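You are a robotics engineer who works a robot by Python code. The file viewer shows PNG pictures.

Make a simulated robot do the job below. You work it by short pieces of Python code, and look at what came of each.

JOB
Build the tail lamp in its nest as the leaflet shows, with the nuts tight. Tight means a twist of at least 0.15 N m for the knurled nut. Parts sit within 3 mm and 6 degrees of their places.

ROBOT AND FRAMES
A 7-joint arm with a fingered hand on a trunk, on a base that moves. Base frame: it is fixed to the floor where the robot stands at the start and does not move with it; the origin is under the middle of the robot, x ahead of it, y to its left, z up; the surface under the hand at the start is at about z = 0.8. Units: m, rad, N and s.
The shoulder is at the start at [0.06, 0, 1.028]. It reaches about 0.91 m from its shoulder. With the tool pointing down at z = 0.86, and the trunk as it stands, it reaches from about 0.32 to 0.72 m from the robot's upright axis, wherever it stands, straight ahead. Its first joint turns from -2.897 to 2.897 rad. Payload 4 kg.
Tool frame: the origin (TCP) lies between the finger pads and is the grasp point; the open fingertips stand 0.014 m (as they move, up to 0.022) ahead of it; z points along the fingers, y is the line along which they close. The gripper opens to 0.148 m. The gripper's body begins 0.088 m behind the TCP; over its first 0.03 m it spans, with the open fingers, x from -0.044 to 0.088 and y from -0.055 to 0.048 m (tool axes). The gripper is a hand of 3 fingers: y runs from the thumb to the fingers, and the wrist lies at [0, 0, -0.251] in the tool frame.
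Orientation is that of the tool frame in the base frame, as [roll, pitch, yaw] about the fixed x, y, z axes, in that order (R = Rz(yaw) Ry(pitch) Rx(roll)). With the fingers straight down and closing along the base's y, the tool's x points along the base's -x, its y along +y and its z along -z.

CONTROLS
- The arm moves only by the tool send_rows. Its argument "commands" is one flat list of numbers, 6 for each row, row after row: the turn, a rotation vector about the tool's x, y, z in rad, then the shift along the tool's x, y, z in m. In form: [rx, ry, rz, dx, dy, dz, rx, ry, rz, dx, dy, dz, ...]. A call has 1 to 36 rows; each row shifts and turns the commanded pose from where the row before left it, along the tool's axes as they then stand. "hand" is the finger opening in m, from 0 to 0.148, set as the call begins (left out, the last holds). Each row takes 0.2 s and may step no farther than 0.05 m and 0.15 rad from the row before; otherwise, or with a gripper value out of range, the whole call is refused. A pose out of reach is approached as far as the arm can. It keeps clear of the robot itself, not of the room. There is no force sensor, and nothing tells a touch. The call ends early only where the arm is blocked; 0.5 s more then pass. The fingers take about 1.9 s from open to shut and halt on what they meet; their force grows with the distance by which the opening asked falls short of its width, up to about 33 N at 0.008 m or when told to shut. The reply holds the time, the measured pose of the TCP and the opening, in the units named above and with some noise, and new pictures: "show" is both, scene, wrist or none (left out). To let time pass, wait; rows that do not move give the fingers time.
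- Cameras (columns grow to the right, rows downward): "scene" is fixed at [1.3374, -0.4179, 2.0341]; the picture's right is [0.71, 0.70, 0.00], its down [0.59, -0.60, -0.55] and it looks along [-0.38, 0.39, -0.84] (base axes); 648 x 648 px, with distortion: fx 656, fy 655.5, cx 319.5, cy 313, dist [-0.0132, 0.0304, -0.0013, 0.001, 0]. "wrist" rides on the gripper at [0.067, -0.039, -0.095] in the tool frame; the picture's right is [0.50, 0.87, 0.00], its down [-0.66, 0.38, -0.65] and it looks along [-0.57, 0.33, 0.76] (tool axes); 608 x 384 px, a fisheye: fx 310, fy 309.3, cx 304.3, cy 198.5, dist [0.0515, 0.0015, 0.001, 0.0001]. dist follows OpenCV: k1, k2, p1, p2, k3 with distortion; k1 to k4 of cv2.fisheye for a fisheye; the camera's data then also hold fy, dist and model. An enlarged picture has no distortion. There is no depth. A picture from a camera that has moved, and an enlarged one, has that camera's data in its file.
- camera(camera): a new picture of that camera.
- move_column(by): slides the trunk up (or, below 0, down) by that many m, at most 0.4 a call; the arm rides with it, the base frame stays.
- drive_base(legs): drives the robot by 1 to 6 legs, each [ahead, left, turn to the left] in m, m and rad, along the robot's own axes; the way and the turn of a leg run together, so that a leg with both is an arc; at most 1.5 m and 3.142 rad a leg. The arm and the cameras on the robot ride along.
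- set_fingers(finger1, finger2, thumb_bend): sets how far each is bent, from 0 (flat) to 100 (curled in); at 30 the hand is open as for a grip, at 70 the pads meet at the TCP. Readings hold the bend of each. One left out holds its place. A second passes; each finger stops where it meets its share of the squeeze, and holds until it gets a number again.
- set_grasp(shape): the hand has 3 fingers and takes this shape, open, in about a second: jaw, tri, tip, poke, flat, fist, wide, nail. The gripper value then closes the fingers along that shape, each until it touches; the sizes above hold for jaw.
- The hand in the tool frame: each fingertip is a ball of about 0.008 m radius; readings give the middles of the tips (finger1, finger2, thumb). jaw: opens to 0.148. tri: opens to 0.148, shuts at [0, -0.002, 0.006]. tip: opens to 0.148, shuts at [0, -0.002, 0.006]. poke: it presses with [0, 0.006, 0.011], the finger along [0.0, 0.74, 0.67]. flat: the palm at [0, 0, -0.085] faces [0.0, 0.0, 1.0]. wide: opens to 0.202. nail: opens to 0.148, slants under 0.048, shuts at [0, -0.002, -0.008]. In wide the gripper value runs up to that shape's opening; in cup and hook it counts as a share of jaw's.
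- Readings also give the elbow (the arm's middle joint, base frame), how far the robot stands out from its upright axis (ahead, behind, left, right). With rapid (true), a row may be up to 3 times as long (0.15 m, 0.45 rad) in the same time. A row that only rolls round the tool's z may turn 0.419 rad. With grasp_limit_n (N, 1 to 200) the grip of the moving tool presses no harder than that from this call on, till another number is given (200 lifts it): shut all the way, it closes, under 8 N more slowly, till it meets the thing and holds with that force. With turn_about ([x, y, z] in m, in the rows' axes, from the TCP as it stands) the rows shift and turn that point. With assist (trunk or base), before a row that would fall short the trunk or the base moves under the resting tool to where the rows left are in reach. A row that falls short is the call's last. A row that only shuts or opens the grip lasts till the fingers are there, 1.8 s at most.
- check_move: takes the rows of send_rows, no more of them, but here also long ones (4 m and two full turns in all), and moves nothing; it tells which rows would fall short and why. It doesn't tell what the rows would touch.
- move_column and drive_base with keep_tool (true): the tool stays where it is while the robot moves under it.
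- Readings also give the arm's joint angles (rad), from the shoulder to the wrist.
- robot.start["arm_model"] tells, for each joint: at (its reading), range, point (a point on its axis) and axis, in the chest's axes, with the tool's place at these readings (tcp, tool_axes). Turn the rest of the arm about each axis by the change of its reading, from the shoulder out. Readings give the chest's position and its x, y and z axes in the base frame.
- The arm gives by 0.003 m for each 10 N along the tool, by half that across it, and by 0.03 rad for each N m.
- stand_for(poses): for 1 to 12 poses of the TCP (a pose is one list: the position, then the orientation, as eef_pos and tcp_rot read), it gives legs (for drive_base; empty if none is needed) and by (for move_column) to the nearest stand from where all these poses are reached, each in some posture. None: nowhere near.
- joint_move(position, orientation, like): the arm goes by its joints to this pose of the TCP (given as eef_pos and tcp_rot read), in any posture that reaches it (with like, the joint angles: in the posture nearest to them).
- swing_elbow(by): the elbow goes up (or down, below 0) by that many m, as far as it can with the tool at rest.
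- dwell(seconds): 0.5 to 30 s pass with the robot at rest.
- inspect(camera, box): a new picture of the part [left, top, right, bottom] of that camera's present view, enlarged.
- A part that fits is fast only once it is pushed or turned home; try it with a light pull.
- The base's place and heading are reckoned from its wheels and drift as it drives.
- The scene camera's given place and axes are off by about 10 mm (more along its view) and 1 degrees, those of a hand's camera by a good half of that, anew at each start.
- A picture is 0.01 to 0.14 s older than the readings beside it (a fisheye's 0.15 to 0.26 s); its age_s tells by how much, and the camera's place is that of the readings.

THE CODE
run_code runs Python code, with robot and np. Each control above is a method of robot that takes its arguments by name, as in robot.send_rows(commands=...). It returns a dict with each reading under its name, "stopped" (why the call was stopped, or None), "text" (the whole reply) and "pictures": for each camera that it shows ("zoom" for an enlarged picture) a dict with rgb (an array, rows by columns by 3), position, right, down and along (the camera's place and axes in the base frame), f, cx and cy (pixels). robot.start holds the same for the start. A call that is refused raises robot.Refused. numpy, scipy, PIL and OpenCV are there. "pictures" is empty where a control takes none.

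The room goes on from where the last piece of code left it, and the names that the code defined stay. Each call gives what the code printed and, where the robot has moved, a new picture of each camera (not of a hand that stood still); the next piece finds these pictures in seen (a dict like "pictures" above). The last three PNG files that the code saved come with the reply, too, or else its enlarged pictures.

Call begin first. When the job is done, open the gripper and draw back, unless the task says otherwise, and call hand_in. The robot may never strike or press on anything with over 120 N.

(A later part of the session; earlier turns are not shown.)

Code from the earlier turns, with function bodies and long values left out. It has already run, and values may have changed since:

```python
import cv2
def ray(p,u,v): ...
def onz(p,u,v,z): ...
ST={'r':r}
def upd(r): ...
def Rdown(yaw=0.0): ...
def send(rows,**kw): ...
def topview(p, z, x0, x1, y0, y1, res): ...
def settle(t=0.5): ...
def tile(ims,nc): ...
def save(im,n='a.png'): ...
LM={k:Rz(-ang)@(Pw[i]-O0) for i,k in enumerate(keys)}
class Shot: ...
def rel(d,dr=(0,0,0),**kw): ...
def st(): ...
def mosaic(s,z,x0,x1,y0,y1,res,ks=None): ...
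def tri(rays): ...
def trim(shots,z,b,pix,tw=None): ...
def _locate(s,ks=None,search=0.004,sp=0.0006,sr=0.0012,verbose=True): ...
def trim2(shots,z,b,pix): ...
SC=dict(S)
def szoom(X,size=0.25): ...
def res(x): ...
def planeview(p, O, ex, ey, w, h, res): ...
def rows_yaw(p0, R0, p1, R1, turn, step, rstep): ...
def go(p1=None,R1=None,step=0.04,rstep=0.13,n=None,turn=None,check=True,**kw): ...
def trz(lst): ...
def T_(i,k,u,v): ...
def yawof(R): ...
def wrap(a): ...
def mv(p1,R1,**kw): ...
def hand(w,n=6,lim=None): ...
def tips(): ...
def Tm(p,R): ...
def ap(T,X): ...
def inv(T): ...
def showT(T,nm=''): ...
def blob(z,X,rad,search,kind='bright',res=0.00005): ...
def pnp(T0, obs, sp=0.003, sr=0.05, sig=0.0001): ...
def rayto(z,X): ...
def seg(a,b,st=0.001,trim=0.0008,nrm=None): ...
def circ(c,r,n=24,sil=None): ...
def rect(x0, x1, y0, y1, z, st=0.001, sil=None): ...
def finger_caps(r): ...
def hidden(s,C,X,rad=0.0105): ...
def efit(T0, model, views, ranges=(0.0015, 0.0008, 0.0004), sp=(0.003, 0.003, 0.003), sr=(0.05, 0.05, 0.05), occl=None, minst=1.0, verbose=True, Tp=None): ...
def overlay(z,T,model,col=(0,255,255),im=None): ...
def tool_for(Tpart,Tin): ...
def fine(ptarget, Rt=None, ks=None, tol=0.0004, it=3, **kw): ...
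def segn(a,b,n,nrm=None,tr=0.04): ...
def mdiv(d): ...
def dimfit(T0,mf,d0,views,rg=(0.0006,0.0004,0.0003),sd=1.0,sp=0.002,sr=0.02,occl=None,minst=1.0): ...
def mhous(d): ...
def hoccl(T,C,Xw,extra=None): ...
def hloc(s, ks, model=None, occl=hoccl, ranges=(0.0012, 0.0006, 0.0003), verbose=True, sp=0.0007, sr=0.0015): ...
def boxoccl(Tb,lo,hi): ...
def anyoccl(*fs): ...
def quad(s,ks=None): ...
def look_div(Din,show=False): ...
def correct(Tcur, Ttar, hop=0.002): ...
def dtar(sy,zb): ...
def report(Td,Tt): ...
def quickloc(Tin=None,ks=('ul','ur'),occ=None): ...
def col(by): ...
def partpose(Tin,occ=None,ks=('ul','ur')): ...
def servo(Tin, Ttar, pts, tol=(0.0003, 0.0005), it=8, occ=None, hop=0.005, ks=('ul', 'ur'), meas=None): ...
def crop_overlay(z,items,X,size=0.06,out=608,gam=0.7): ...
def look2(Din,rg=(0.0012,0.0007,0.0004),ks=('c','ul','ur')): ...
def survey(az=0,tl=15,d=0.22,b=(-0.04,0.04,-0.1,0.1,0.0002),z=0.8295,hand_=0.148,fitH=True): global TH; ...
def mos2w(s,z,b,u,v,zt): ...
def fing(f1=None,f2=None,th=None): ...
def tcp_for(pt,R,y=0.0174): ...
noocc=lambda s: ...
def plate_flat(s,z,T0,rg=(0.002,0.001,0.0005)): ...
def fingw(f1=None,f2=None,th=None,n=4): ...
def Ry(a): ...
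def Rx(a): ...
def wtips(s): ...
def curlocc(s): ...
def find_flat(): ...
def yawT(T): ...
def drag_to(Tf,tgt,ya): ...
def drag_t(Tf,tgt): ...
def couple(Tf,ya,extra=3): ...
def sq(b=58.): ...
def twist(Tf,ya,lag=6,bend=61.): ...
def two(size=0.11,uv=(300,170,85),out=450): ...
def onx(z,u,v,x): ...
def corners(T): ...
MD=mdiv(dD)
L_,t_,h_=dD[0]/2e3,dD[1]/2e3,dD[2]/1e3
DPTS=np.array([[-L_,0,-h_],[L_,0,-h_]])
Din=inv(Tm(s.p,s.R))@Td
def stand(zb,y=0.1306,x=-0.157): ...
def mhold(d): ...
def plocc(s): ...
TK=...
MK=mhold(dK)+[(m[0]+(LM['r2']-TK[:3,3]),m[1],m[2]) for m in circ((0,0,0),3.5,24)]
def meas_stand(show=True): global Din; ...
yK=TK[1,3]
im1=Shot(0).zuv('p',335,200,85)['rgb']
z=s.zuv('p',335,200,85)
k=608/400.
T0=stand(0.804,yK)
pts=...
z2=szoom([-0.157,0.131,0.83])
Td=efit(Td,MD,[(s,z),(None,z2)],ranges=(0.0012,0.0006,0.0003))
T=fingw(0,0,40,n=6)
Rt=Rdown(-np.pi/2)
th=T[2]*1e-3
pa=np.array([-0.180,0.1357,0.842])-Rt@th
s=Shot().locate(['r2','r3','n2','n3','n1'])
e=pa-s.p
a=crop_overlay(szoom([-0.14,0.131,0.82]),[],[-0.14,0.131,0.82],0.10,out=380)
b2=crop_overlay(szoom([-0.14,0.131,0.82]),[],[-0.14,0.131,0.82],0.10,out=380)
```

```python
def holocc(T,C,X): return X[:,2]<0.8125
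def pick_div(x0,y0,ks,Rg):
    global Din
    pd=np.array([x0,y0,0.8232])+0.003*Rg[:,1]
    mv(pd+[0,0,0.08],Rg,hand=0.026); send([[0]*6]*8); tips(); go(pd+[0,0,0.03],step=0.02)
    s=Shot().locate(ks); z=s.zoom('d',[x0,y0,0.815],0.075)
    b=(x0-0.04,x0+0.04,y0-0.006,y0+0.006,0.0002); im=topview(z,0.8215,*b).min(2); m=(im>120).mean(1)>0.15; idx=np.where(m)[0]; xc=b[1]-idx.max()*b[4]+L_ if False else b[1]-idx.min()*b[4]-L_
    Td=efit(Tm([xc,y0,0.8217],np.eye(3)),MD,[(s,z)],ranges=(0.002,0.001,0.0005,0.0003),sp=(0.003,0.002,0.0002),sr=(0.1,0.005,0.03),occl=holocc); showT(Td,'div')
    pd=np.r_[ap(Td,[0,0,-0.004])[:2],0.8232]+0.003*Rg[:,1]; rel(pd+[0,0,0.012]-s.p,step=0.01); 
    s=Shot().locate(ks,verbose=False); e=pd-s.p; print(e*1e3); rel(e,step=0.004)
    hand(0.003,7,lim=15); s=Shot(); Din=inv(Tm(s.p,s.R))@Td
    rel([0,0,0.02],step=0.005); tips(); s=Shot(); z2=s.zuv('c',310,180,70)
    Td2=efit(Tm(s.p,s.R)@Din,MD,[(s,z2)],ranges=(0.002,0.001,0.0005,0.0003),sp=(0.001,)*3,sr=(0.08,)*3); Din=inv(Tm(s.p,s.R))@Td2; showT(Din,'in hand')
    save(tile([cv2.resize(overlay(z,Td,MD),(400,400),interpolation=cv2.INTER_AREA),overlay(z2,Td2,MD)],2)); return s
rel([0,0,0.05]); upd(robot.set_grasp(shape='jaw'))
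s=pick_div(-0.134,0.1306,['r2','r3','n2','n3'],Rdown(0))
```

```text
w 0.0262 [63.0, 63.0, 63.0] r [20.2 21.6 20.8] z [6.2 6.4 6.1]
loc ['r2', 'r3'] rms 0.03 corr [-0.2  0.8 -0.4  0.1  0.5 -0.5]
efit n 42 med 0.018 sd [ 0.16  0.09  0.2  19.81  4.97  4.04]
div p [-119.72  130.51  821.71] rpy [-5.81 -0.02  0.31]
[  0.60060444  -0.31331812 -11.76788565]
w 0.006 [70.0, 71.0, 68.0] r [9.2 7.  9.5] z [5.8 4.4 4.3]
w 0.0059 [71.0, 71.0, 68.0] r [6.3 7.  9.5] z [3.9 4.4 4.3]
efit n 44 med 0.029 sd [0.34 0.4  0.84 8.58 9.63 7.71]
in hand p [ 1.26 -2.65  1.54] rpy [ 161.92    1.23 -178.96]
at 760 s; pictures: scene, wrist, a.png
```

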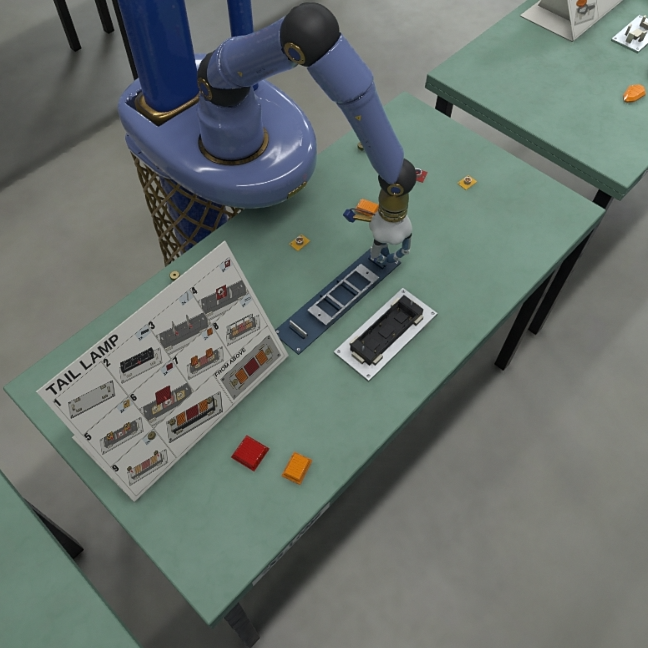

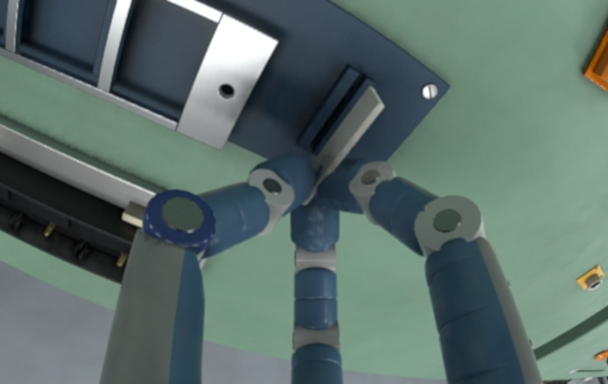

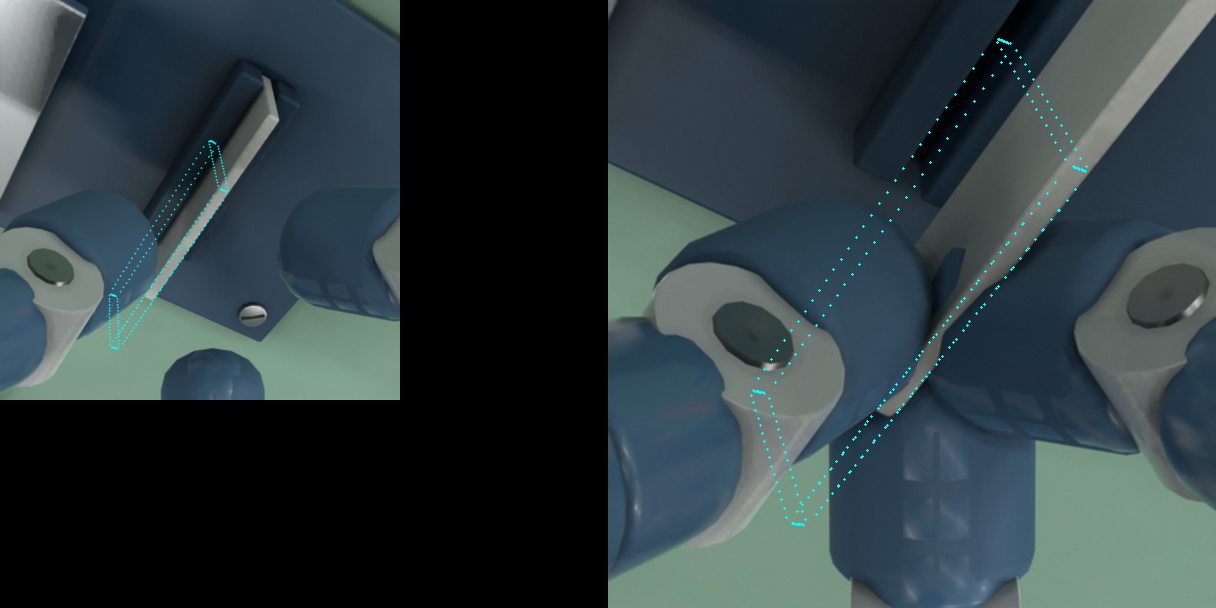

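```python
s=Shot().locate(['r2','r3']); z=s.zuv('c',335,145,75)
pts=[((-L_,-t_,-h_),(367,86)),((-L_,t_,-h_),(372,87)),((-L_,-t_,0),(380,104)),((-L_,t_,0),(385,107)),((L_,-t_,0),(302,204)),((L_,t_,0),(306,206))]
Td,e=pnp(Tm([-0.136,0.1305,0.842],np.eye(3)),[(np.array(X),*ray(s.w,*uv)) for X,uv in pts],sp=0.004,sr=0.2,sig=0.0004); print(e.round(2)); z2=szoom(Td[:3,3]); z2['wr']=False
Td=efit(Td,MD,[(s,z)],ranges=(0.001,0.0006,0.0003),sp=(0.002,)*3,sr=(0.1,)*3); showT(Td); Din=inv(Tm(s.p,s.R))@Td; showT(Din)
save(tile([overlay(z,Td,MD),crop_overlay(z2,[(Td,MD)],Td[:3,3],0.08)],2))
```

```text
loc ['r2'] rms 0.01 corr [ 0.4  0.5  0.3  0.1 -0.  -0.2]
[0.37 0.44 0.09 0.11 0.18 0.22]
efit n 102 med 0.018 sd [0.3  0.59 1.27 6.1  4.42 2.12]
 p [-140.08  128.51  846.09] rpy [ 2.77 -3.07 -1.46]
 p [20.88 -3.66 -0.6 ] rpy [-177.36    2.96 -178.26]
at 760 s; pictures: scene, wrist, a.png
```

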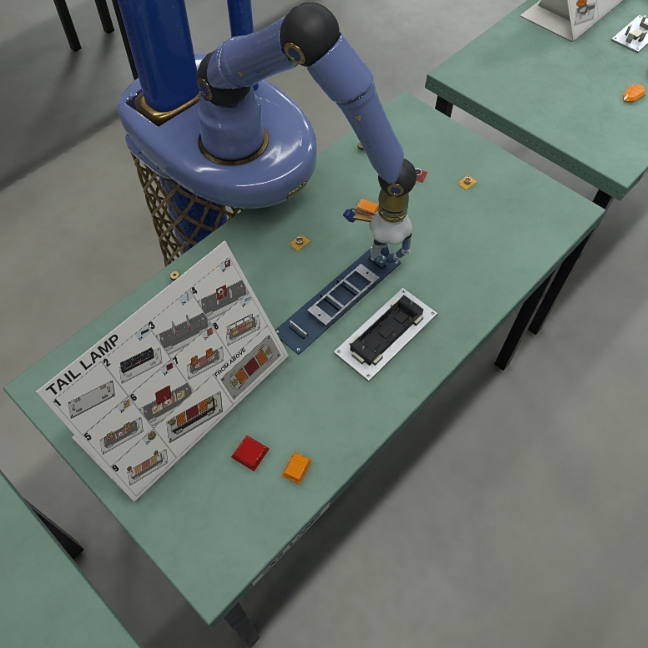

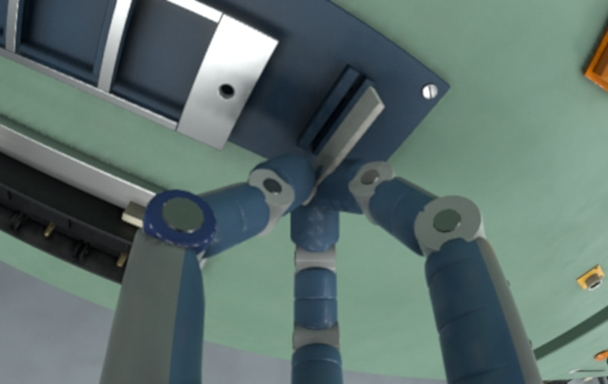

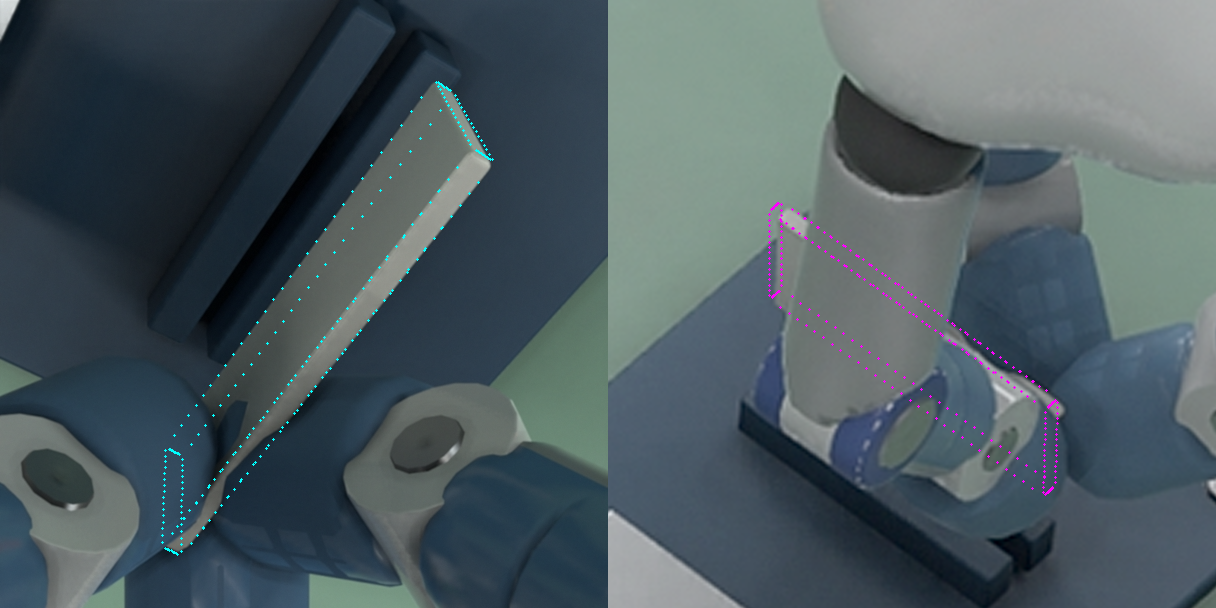

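```python
Td=efit(Td,MD,[(s,z),(s,z2)],ranges=(0.0015,0.0008,0.0004,0.0003),sp=(0.002,)*3,sr=(0.1,)*3); Din=inv(Tm(s.p,s.R))@Td; showT(Din)
def meas_hold(show=False):
    global Din
    s=Shot(); z=s.zuv('c',335,145,75); vs=[(s,z)]
    if s.visible(LM['r2']): vs.append((s,s.zoom('r2',LM['r2'])))
    Td=Tm(s.p,s.R)@Din
    Tk=efit(TK,MK,vs,ranges=(0.001,0.0006,0.0003),sp=(0.0007,)*3,sr=(0.0015,0.0015,0.003),occl=boxoccl(Td,(-26,-2,-20),(26,2,1.5)),minst=0.6,verbose=False); Cn=TK@inv(Tk)@Tm(s.p,s.R); s.set(Cn[:3,3],Cn[:3,:3])
    z2=szoom(Td[:3,3]); z2['wr']=False
    Td=efit(Cn@Din,MD,[(s,z),(s,z2)],ranges=(0.0008,0.0005,0.0003),sp=(0.0005,)*3,sr=(0.03,)*3,verbose=False,occl=lambda T,C,X:X[:,2]<0.8105); Din=inv(Cn)@Td
    if show: save(tile([overlay(z,TK,MK,(255,255,0),im=overlay(z,Td,MD,im=(255*(z['rgb']/255.)**0.7).astype(np.uint8))),crop_overlay(z2,[(Td,MD),(TK,MK)],Td[:3,3]+[0,0,-0.01],0.08)],2))
    return s,Td
col(-0.007)
s,Td,ok=servo(Din,Tm([-0.139,yK,0.8135+h_],Ry(np.radians(-3))),DPTS,tol=(0.002,0.00035),meas=meas_hold)
if ok:
    col(-0.004); s,Td=meas_hold(True); print(corners(Td)); showT(Din)
```

```text
efit n 133 med 0.020 sd [0.05 0.06 0.1  2.42 3.99 2.23]
 p [20.4  -2.65  1.58] rpy [-177.96    2.88 -178.26]
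0 e [[-0.6, 0.96, 4.03], [-0.65, -0.63, 4.43]] [ 2.1 -0.5 -1.8]
1 e [[-0.69, -0.24, -0.12], [-0.67, -0.23, -0.66]] [-0.2  0.6  0. ]
[[-164.1, 130.6, 826.3], [-163.6, 131.1, 807.7], [-115.4, 130.9, 827.5], [-114.9, 131.4, 808.9]]
 p [21.04 -2.8   0.86] rpy [-176.27    1.89 -178.21]
at 764 s; pictures: scene, wrist, a.png
```

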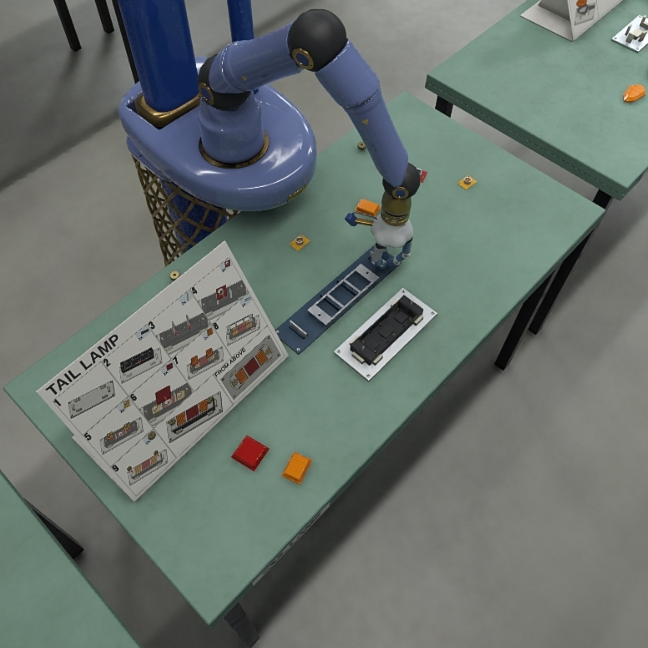

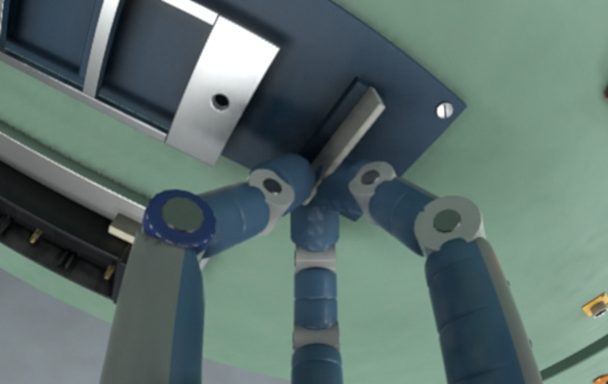

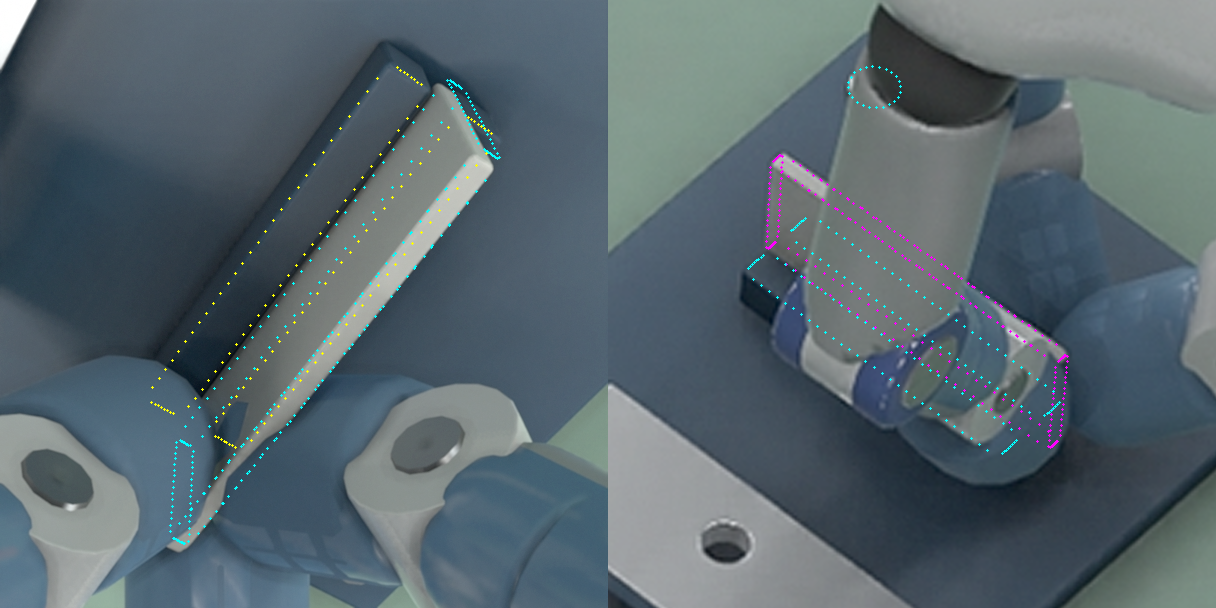

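```python
col(-0.0045); im=Shot().zuv('c',335,145,75)['rgb']
def release(w,rmin):
    for i in range(4):
        T=np.array(send([[0]*6]*4,hand=w)['fingertips'])*1e3
        if np.hypot(T[:,0],T[:,1]).min()>rmin: break
    tips(); assert np.hypot(T[:,0],T[:,1]).min()>rmin
release(0.030,20); rel([0,0,0.025],step=0.006); col(0.015)
Rg=Rdown(0); go([-0.139,0.1336,0.853],Rg,hand=0.026)
s=Shot().locate(['r2','r3']); z=s.zoom('d',[-0.139,0.1306,0.815],0.075); z2=szoom([-0.139,0.1306,0.815]); z2['wr']=False
Td=efit(Tm([-0.1395,0.1306,0.8217],np.eye(3)),MD,[(s,z),(s,z2)],ranges=(0.002,0.001,0.0005,0.0003),sp=(0.003,0.002,0.0002),sr=(0.1,0.005,0.03),occl=holocc); showT(Td,'div')
save(tile([cv2.resize(i,(400,400),interpolation=cv2.INTER_AREA) for i in [im,overlay(z,Td,MD)]],2))
```

```text
w 0.0313 [62.0, 62.0, 62.0] r [24.  24.1 21.3] z [5.2 5.8 4.9]
loc ['r2', 'r3'] rms 0.01 corr [-0.2 -0.3 -0.6 -0.1  0.2 -0.2]
efit n 125 med 0.024 sd [ 0.06  0.04  0.09 13.74  4.61  2.18]
div p [-139.23  130.68  821.77] rpy [11.87 -0.08  0.5 ]
at 771 s; pictures: scene, wrist, a.png
```

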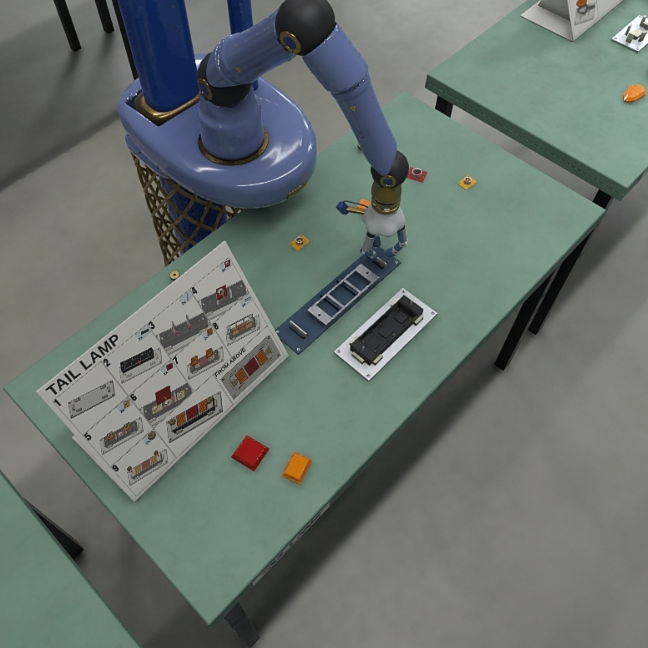

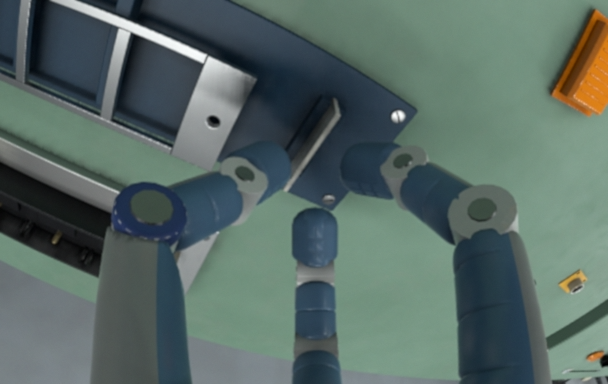

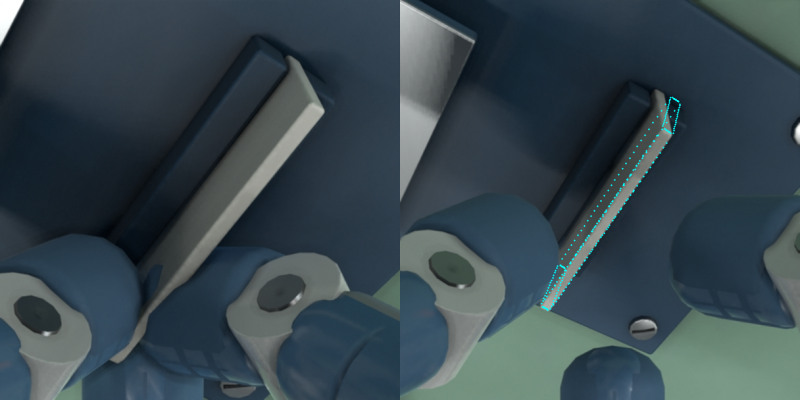

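```python
def grab_div(xy,Rg,ks,s):
    global Din
    Td=Tm([xy[0],xy[1],0.8217],np.eye(3))
    pd=np.r_[xy,0.8230]+0.003*Rg[:,1]; rel(pd+[0,0,0.012]-s.p,step=0.01)
    s=Shot().locate(ks,verbose=False); e=pd-s.p; print(e*1e3); rel(e,step=0.004)
    hand(0.003,7,lim=15); s=Shot(); Din=inv(Tm(s.p,s.R))@Td
    rel([0,0,0.022],step=0.005); tips(); s=Shot(); z=s.zuv('c',310,180,70); z2=szoom(s.p); z2['wr']=False
    Td=efit(Tm(s.p,s.R)@Din,MD,[(s,z)],ranges=(0.002,0.001,0.0005,0.0003),sp=(0.001,)*3,sr=(0.05,)*3); Din=inv(Tm(s.p,s.R))@Td; showT(Din,'in hand')
    save(tile([overlay(z,Td,MD),crop_overlay(z2,[(Td,MD)],Td[:3,3],0.08)],2)); return s
s=grab_div([-0.1392,0.1306],Rg,['r2','r3'],s)
```

```text
[  0.53846194   0.70404216 -12.13539873]
w 0.0093 [72.0, 70.0, 67.0] r [ 5.5  9.  10.7] z [1.7 2.8 4.9]
w 0.0092 [72.0, 71.0, 67.0] r [ 5.5  6.1 10.3] z [2.1 4.4 5. ]
efit n 41 med 0.017 sd [0.35 0.37 0.85 5.18 8.3  3.64]
in hand p [-0.35 -1.44  0.96] rpy [173.55  -0.08 174.47]
at 778 s; pictures: scene, wrist, a.png
```

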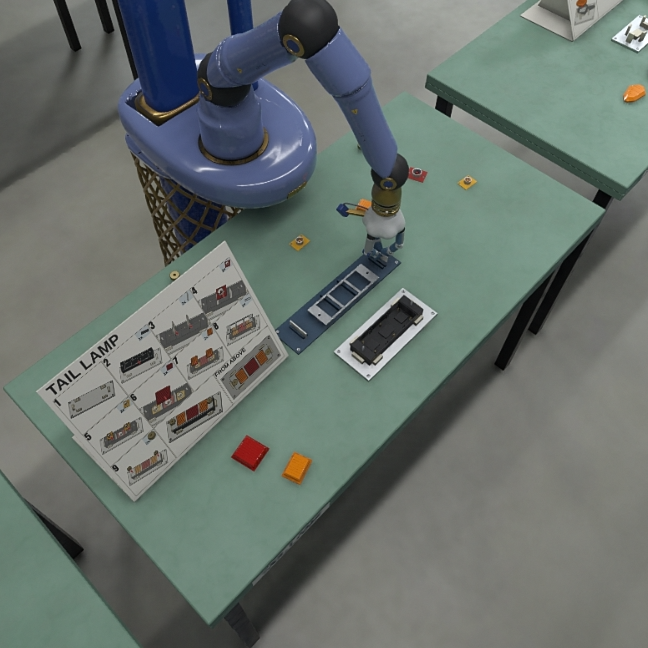

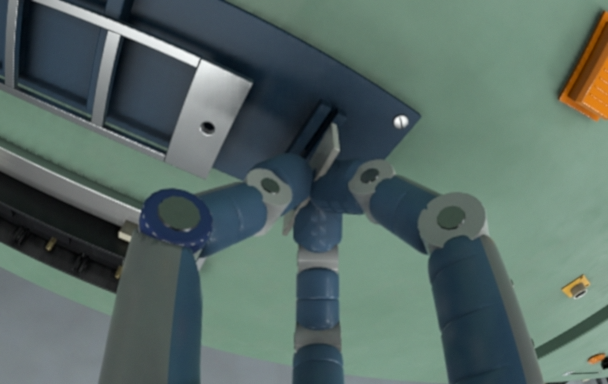

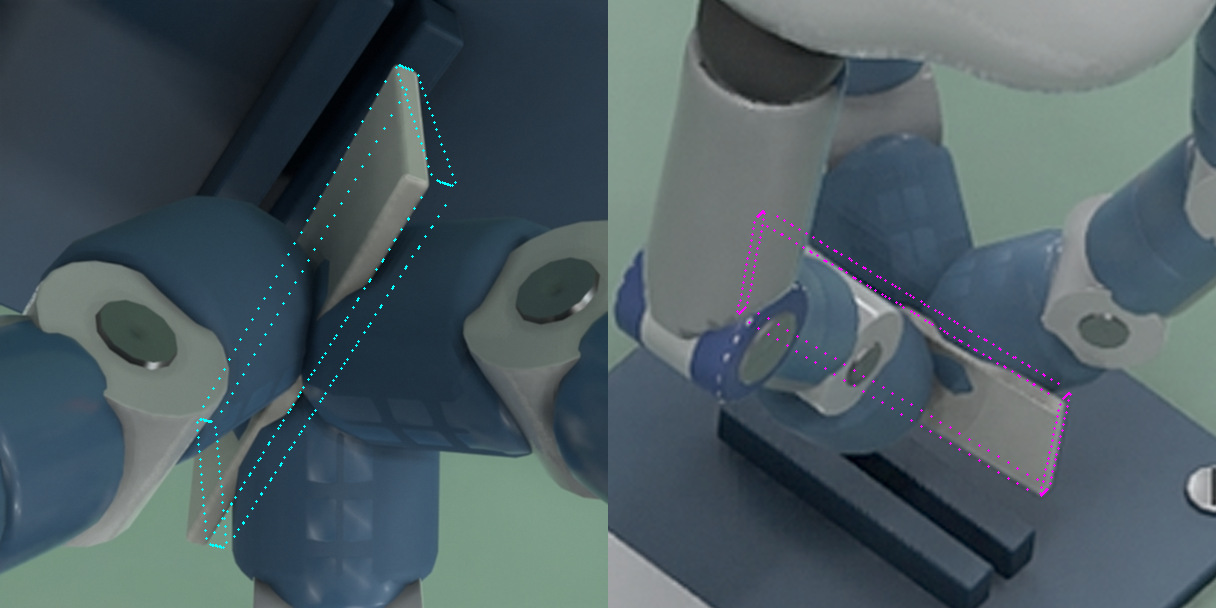

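```python
def seed_div(s,px):
    global Din
    z=s.z['c']; P=[(-L_,-t_,-h_),(-L_,t_,-h_),(-L_,-t_,0),(-L_,t_,0),(L_,-t_,0),(L_,t_,0)]
    Td,e=pnp(Tm(s.p,s.R)@Din,[(np.array(X),*ray(z,*uv)) for X,uv in zip(P,px)],sp=0.003,sr=0.2); print(e.round(2))
    Td=efit(Td,MD,[(s,z)],ranges=(0.0005,0.0003),sp=(0.001,)*3); Din=inv(Tm(s.p,s.R))@Td; showT(Din,'in hand')
seed_div(s,[(397,67),(416,72),(408,176),(428,182),(188,541),(207,547)])
YS=0.0275
def meas_div():
    global Din
    s,Din,Td=look2(Din,rg=(0.0008,0.0005,0.0003)); return s,Td
def to_slot(sy):
    rel([0,0,0.03]); go(*tool_for(dtar(sy,0.06),Din),step=0.03); go(*tool_for(dtar(sy,0.034),Din),step=0.015); col(-0.007)
    return servo(Din,dtar(sy,0.025),DPTS,tol=(0.0003,0.0006),meas=meas_div)
s,Td,ok=to_slot(1); print(ok)
```

```text
[0.26 0.25 0.24 0.29 0.08 0.09]
efit n 93 med 0.026 sd [0.08 0.07 0.15 2.83 2.5  1.7 ]
in hand p [-0.35 -4.1  -0.05] rpy [-178.91   -0.81  174.11]
efit n 150 med 0.035 sd [0.03 0.05 0.06 3.54 2.23 1.9 ]
in hand p [-0.1  -4.17 -0.55] rpy [-178.64   -1.03  173.25]
top in housing p [-1.32 29.35 45.31] rpy [0.26 0.37 1.43]
 bottom ends [[-25.79, 28.82, 26.87], [22.9, 30.03, 26.56]]
0 e [[-1.44, 1.32, 1.87], [-1.46, 2.53, 1.56]] [0.3 0.4 1.4]
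efit n 146 med 0.057 sd [0.03 0.05 0.06 3.48 2.61 1.86]
in hand p [-0.49 -3.77 -0.22] rpy [-178.58   -2.12  172.44]
top in housing p [ 0.66 25.89 43.29] rpy [-0.12  1.18  0.65]
 bottom ends [[-24.07, 25.57, 25.2], [24.62, 26.12, 24.2]]
1 e [[0.29, -1.93, 0.2], [0.27, -1.38, -0.8]] [-0.1  1.2  0.6]
efit n 146 med 0.059 sd [0.03 0.05 0.07 3.41 2.9  1.92]
in hand p [-0.59 -3.64  0.09] rpy [-178.74   -2.16  172.46]
top in housing p [ 0.31 26.85 43.37] rpy [-0.31  0.49  0.19]
 bottom ends [[-24.2, 26.67, 24.98], [24.5, 26.83, 24.56]]
2 e [[0.15, -0.83, -0.02], [0.15, -0.67, -0.44]] [-0.3  0.5  0.2]
efit n 145 med 0.055 sd [0.03 0.05 0.07 3.48 2.82 1.89]
in hand p [-0.63 -3.5   0.28] rpy [-178.71   -2.41  172.22]
top in housing p [-0.44 27.3  42.81] rpy [0.14 0.47 0.36]
 bottom ends [[-24.94, 27.19, 24.41], [23.76, 27.49, 24.01]]
3 e [[-0.59, -0.31, -0.59], [-0.59, -0.01, -0.99]] [0.1 0.5 0.4]
efit n 145 med 0.052 sd [0.03 0.05 0.07 3.72 2.79 1.91]
in hand p [-0.68 -3.37  0.44] rpy [-179.14   -2.46  172.26]
top in housing p [ 0.   27.5  43.16] rpy [-0.32  0.51  0.43]
 bottom ends [[-24.51, 27.21, 24.78], [24.19, 27.57, 24.35]]
4 e [[-0.16, -0.29, -0.22], [-0.16, 0.07, -0.65]] [-0.3  0.5  0.4]
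True
at 789 s; pictures: scene, wrist, a.png
```

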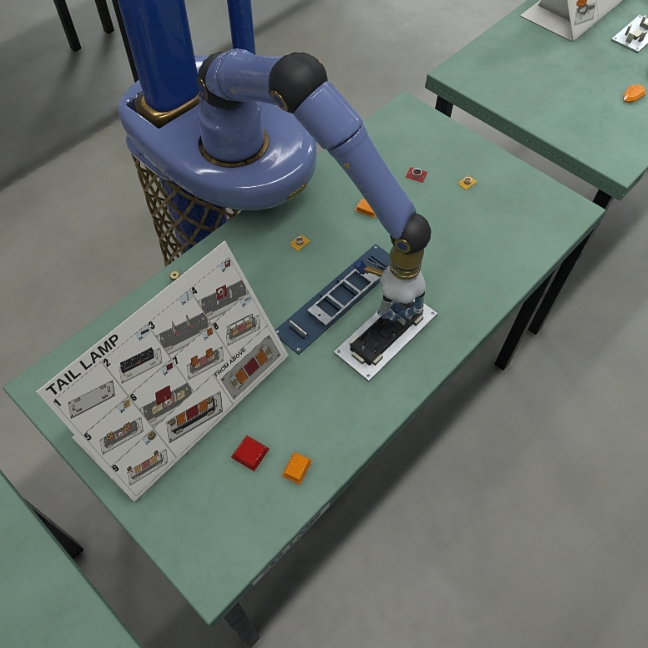

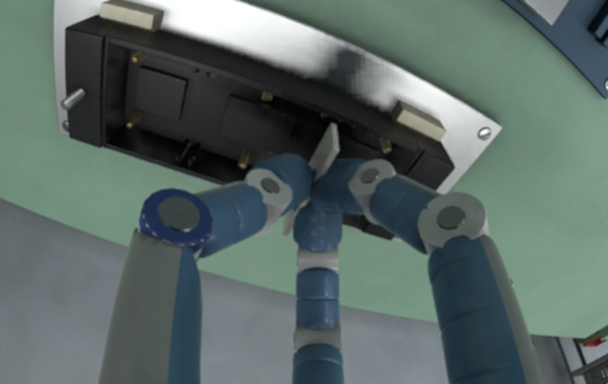

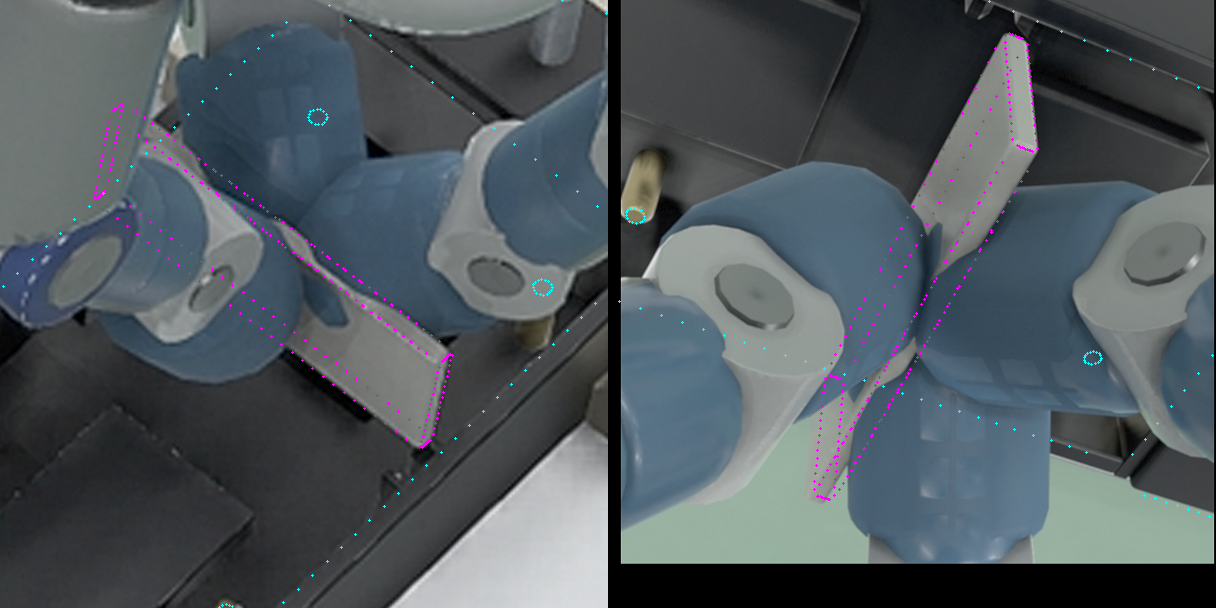

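```python
def inhand_img(): return Shot(0.5).zuv('c',310,180,70)['rgb']
def shift_between(a,b_,box):
    g=lambda im:cv2.cvtColor(im,cv2.COLOR_RGB2GRAY).astype(np.float32)
    x0,y0,x1,y1=box; r=cv2.matchTemplate(g(b_)[y0-25:y1+25,x0-25:x1+25],g(a)[y0:y1,x0:x1],cv2.TM_CCOEFF_NORMED); v,u=np.unravel_index(r.argmax(),r.shape); return u-25,v-25,round(float(r.max()),2)
i0=inhand_img()
for by in [-0.004,-0.003]:
    col(by); i1=inhand_img(); print(shift_between(i0,i1,(385,150,440,205)),ST['r']['chest position'][2])
s,Td=meas_div()
```

```text
(np.int64(0), np.int64(0), 1.0) 1.1367
(np.int64(0), np.int64(-2), 0.99) 1.1351
efit n 109 med 0.030 sd [0.03 0.04 0.06 3.31 2.47 1.52]
in hand p [-1.22 -3.18  0.76] rpy [-178.35   -0.    173.22]
top in housing p [-0.1  26.86 35.7 ] rpy [ 0.47 -1.98 -0.53]
 bottom ends [[-23.79, 27.23, 16.28], [24.88, 26.79, 17.96]]
at 792 s; pictures: scene, wrist, a.png
```

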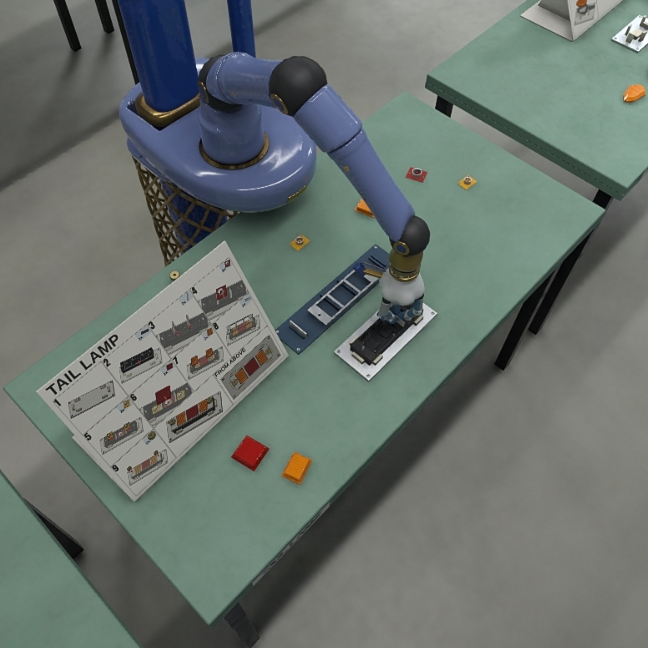

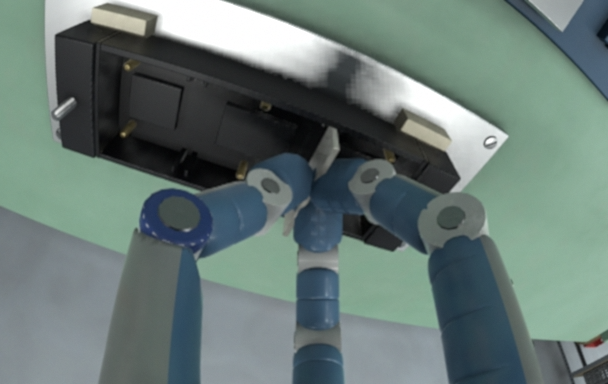

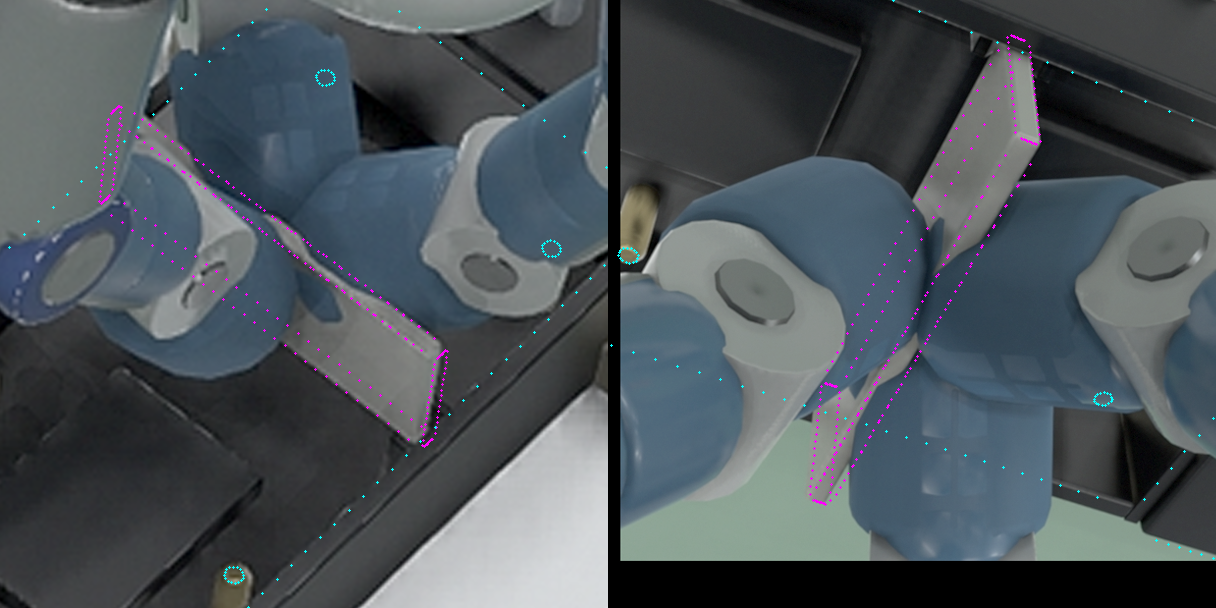

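```python
rel([-0.0002,0.0005,-0.005],step=0.0017); i1=inhand_img(); print(shift_between(i0,i1,(385,150,440,205)))
rel([0,0,-0.006],step=0.002); i1=inhand_img(); print(shift_between(i0,i1,(385,150,440,205)))
s,Td=meas_div(); st()
```

```text
(np.int64(-3), np.int64(-3), 0.99)
(np.int64(-2), np.int64(7), 0.88)
efit n 73 med 0.031 sd [0.04 0.04 0.06 3.01 2.42 1.64]
in hand p [-1.19 -2.92  1.35] rpy [-176.99    1.25  172.11]
top in housing p [ 0.32 27.49 24.08] rpy [ 1.79 -3.29  0.52]
 bottom ends [[-22.93, 27.86, 4.13], [25.69, 28.3, 6.92]]
t 796.0 p [  0.1  30.3 832.4] err [-1.3 -0.5 -1.3] [ 0. -0.  4.] w 0.0089 q [0.229, 0.932, 0.302, 1.559, -0.422, 0.679, -1.176] chest 1.1351
at 796 s; pictures: scene, wrist, a.png
```

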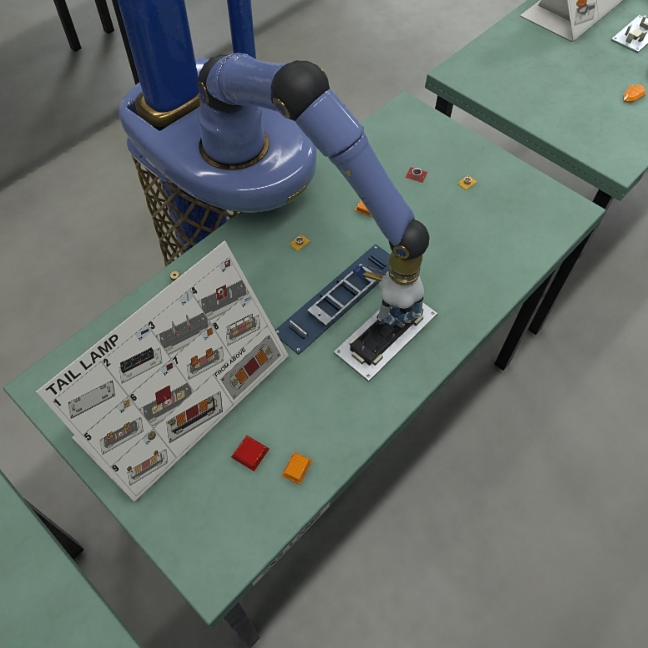

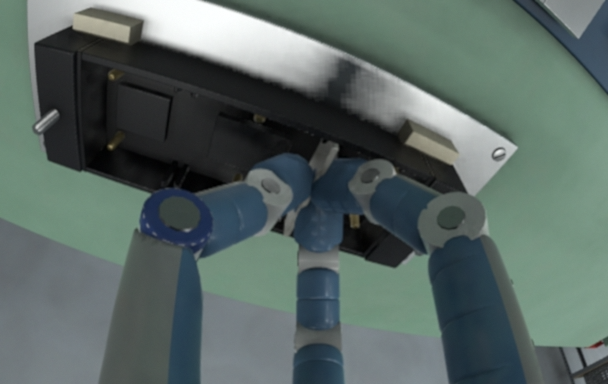

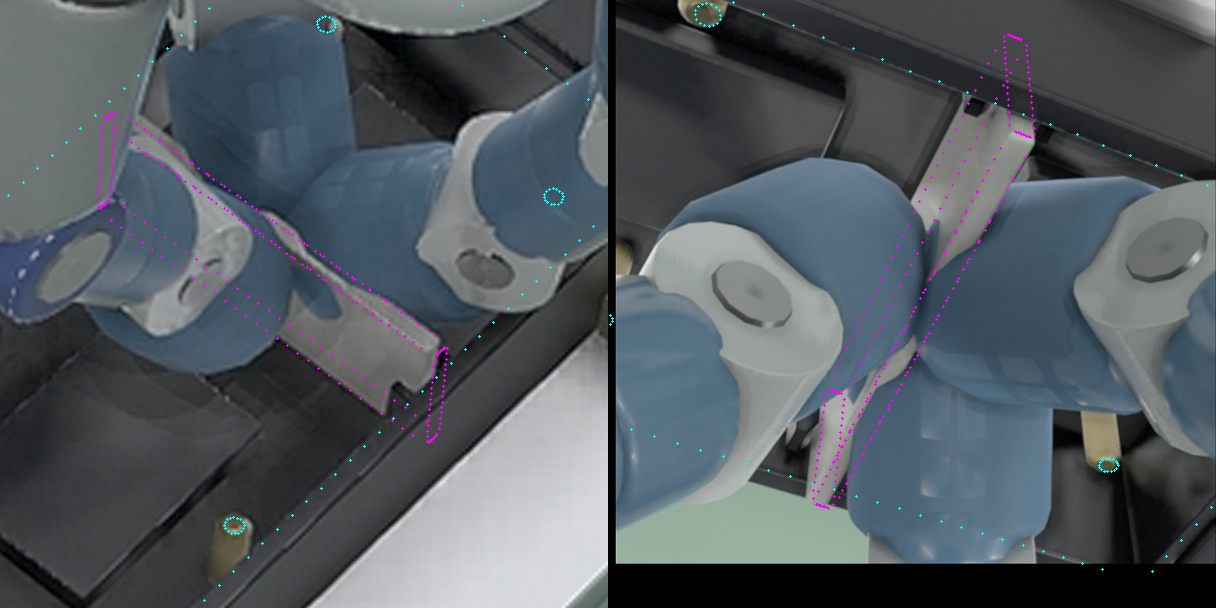

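```python
def release_div(sgn=1):
    T=fingw(th=61.,n=3); assert np.hypot(*T[2,:2])>21
    T=fingw(68.5,68.5,n=2)
    rel([0,sgn*0.0055,0],step=0.002); im=inhand_img(); tips()
    rel([0,0,0.02],step=0.004); rel([0,0,0.05]); col(1.1515-ST['r']['chest position'][2]); return im
im=release_div()
z=szoom([0,0,0.82]); save(tile([cv2.resize(im,(450,450),interpolation=cv2.INTER_AREA),crop_overlay(z,[(dtar(1,0.003),MD)],[0,0.01,0.82],0.11,out=450)],2))
```

```text
[73.0, 72.0, 61.0] [[4.4, -0.4, 2.4], [-4.5, 2.2, 3.5], [0.1, -24.2, 4.5]]
[68.0, 69.0, 61.0] [[10.4, 4.4, 6.0], [-7.5, 4.7, 6.3], [-0.1, -24.2, 5.7]]
w 0.0164 [68.0, 68.0, 61.0] r [11.2 12.5 24.2] z [6.3 6.4 5.7]
at 805 s; pictures: scene, wrist, a.png
```

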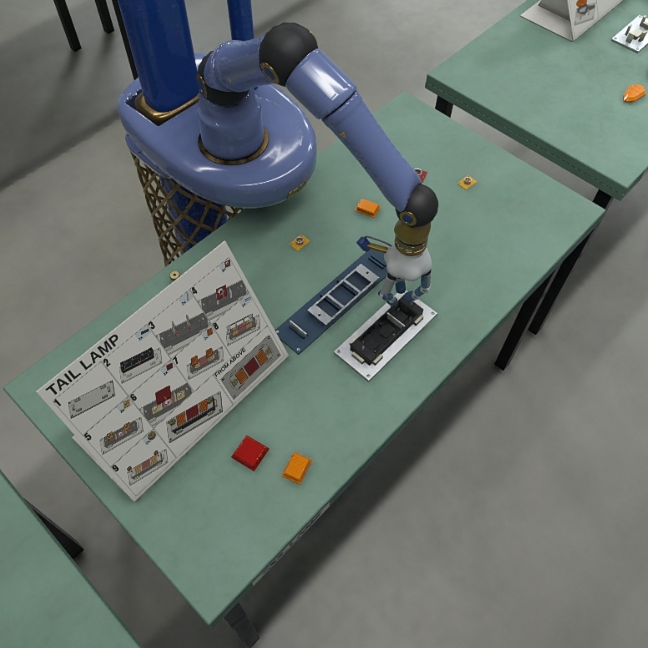

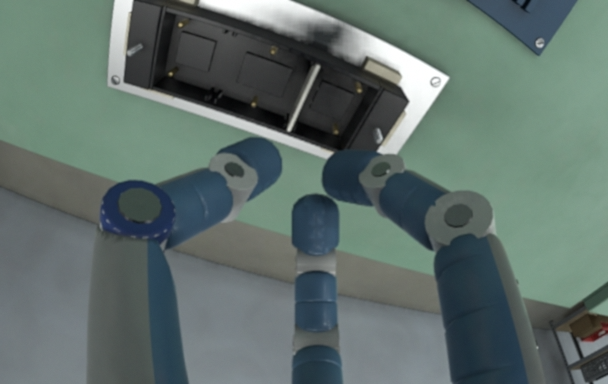

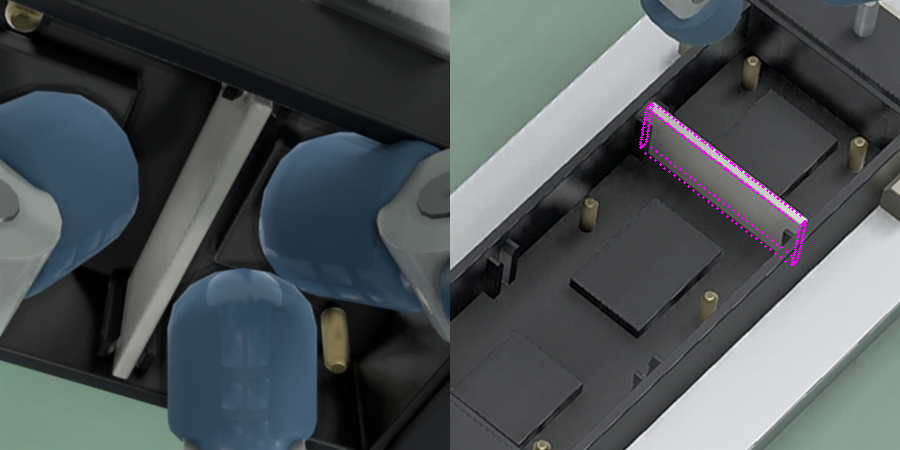

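```python
mv([-0.10,-0.02,1.0],Rdown(np.radians(-170)),hand=0.148); send([[0]*6]*6)
s=Shot().locate(); z=szoom([-0.18,-0.19,0.9],0.35)
print(onz(SC,288,355,0.8),onz(SC,134,500,0.8))
save(tile([s.w['rgb'],z['rgb']],2)); sL,zL=s,z
```

```text
loc ['n1', 'n4', 'r1', 'r4'] rms 0.04 corr [-0.2  0.2 -0.4  0.2 -0.2 -0.1]
[-0.11660562 -0.18566106  0.8       ] [-0.10389295 -0.60649877  0.8       ]
at 812 s; pictures: scene, wrist, a.png
```

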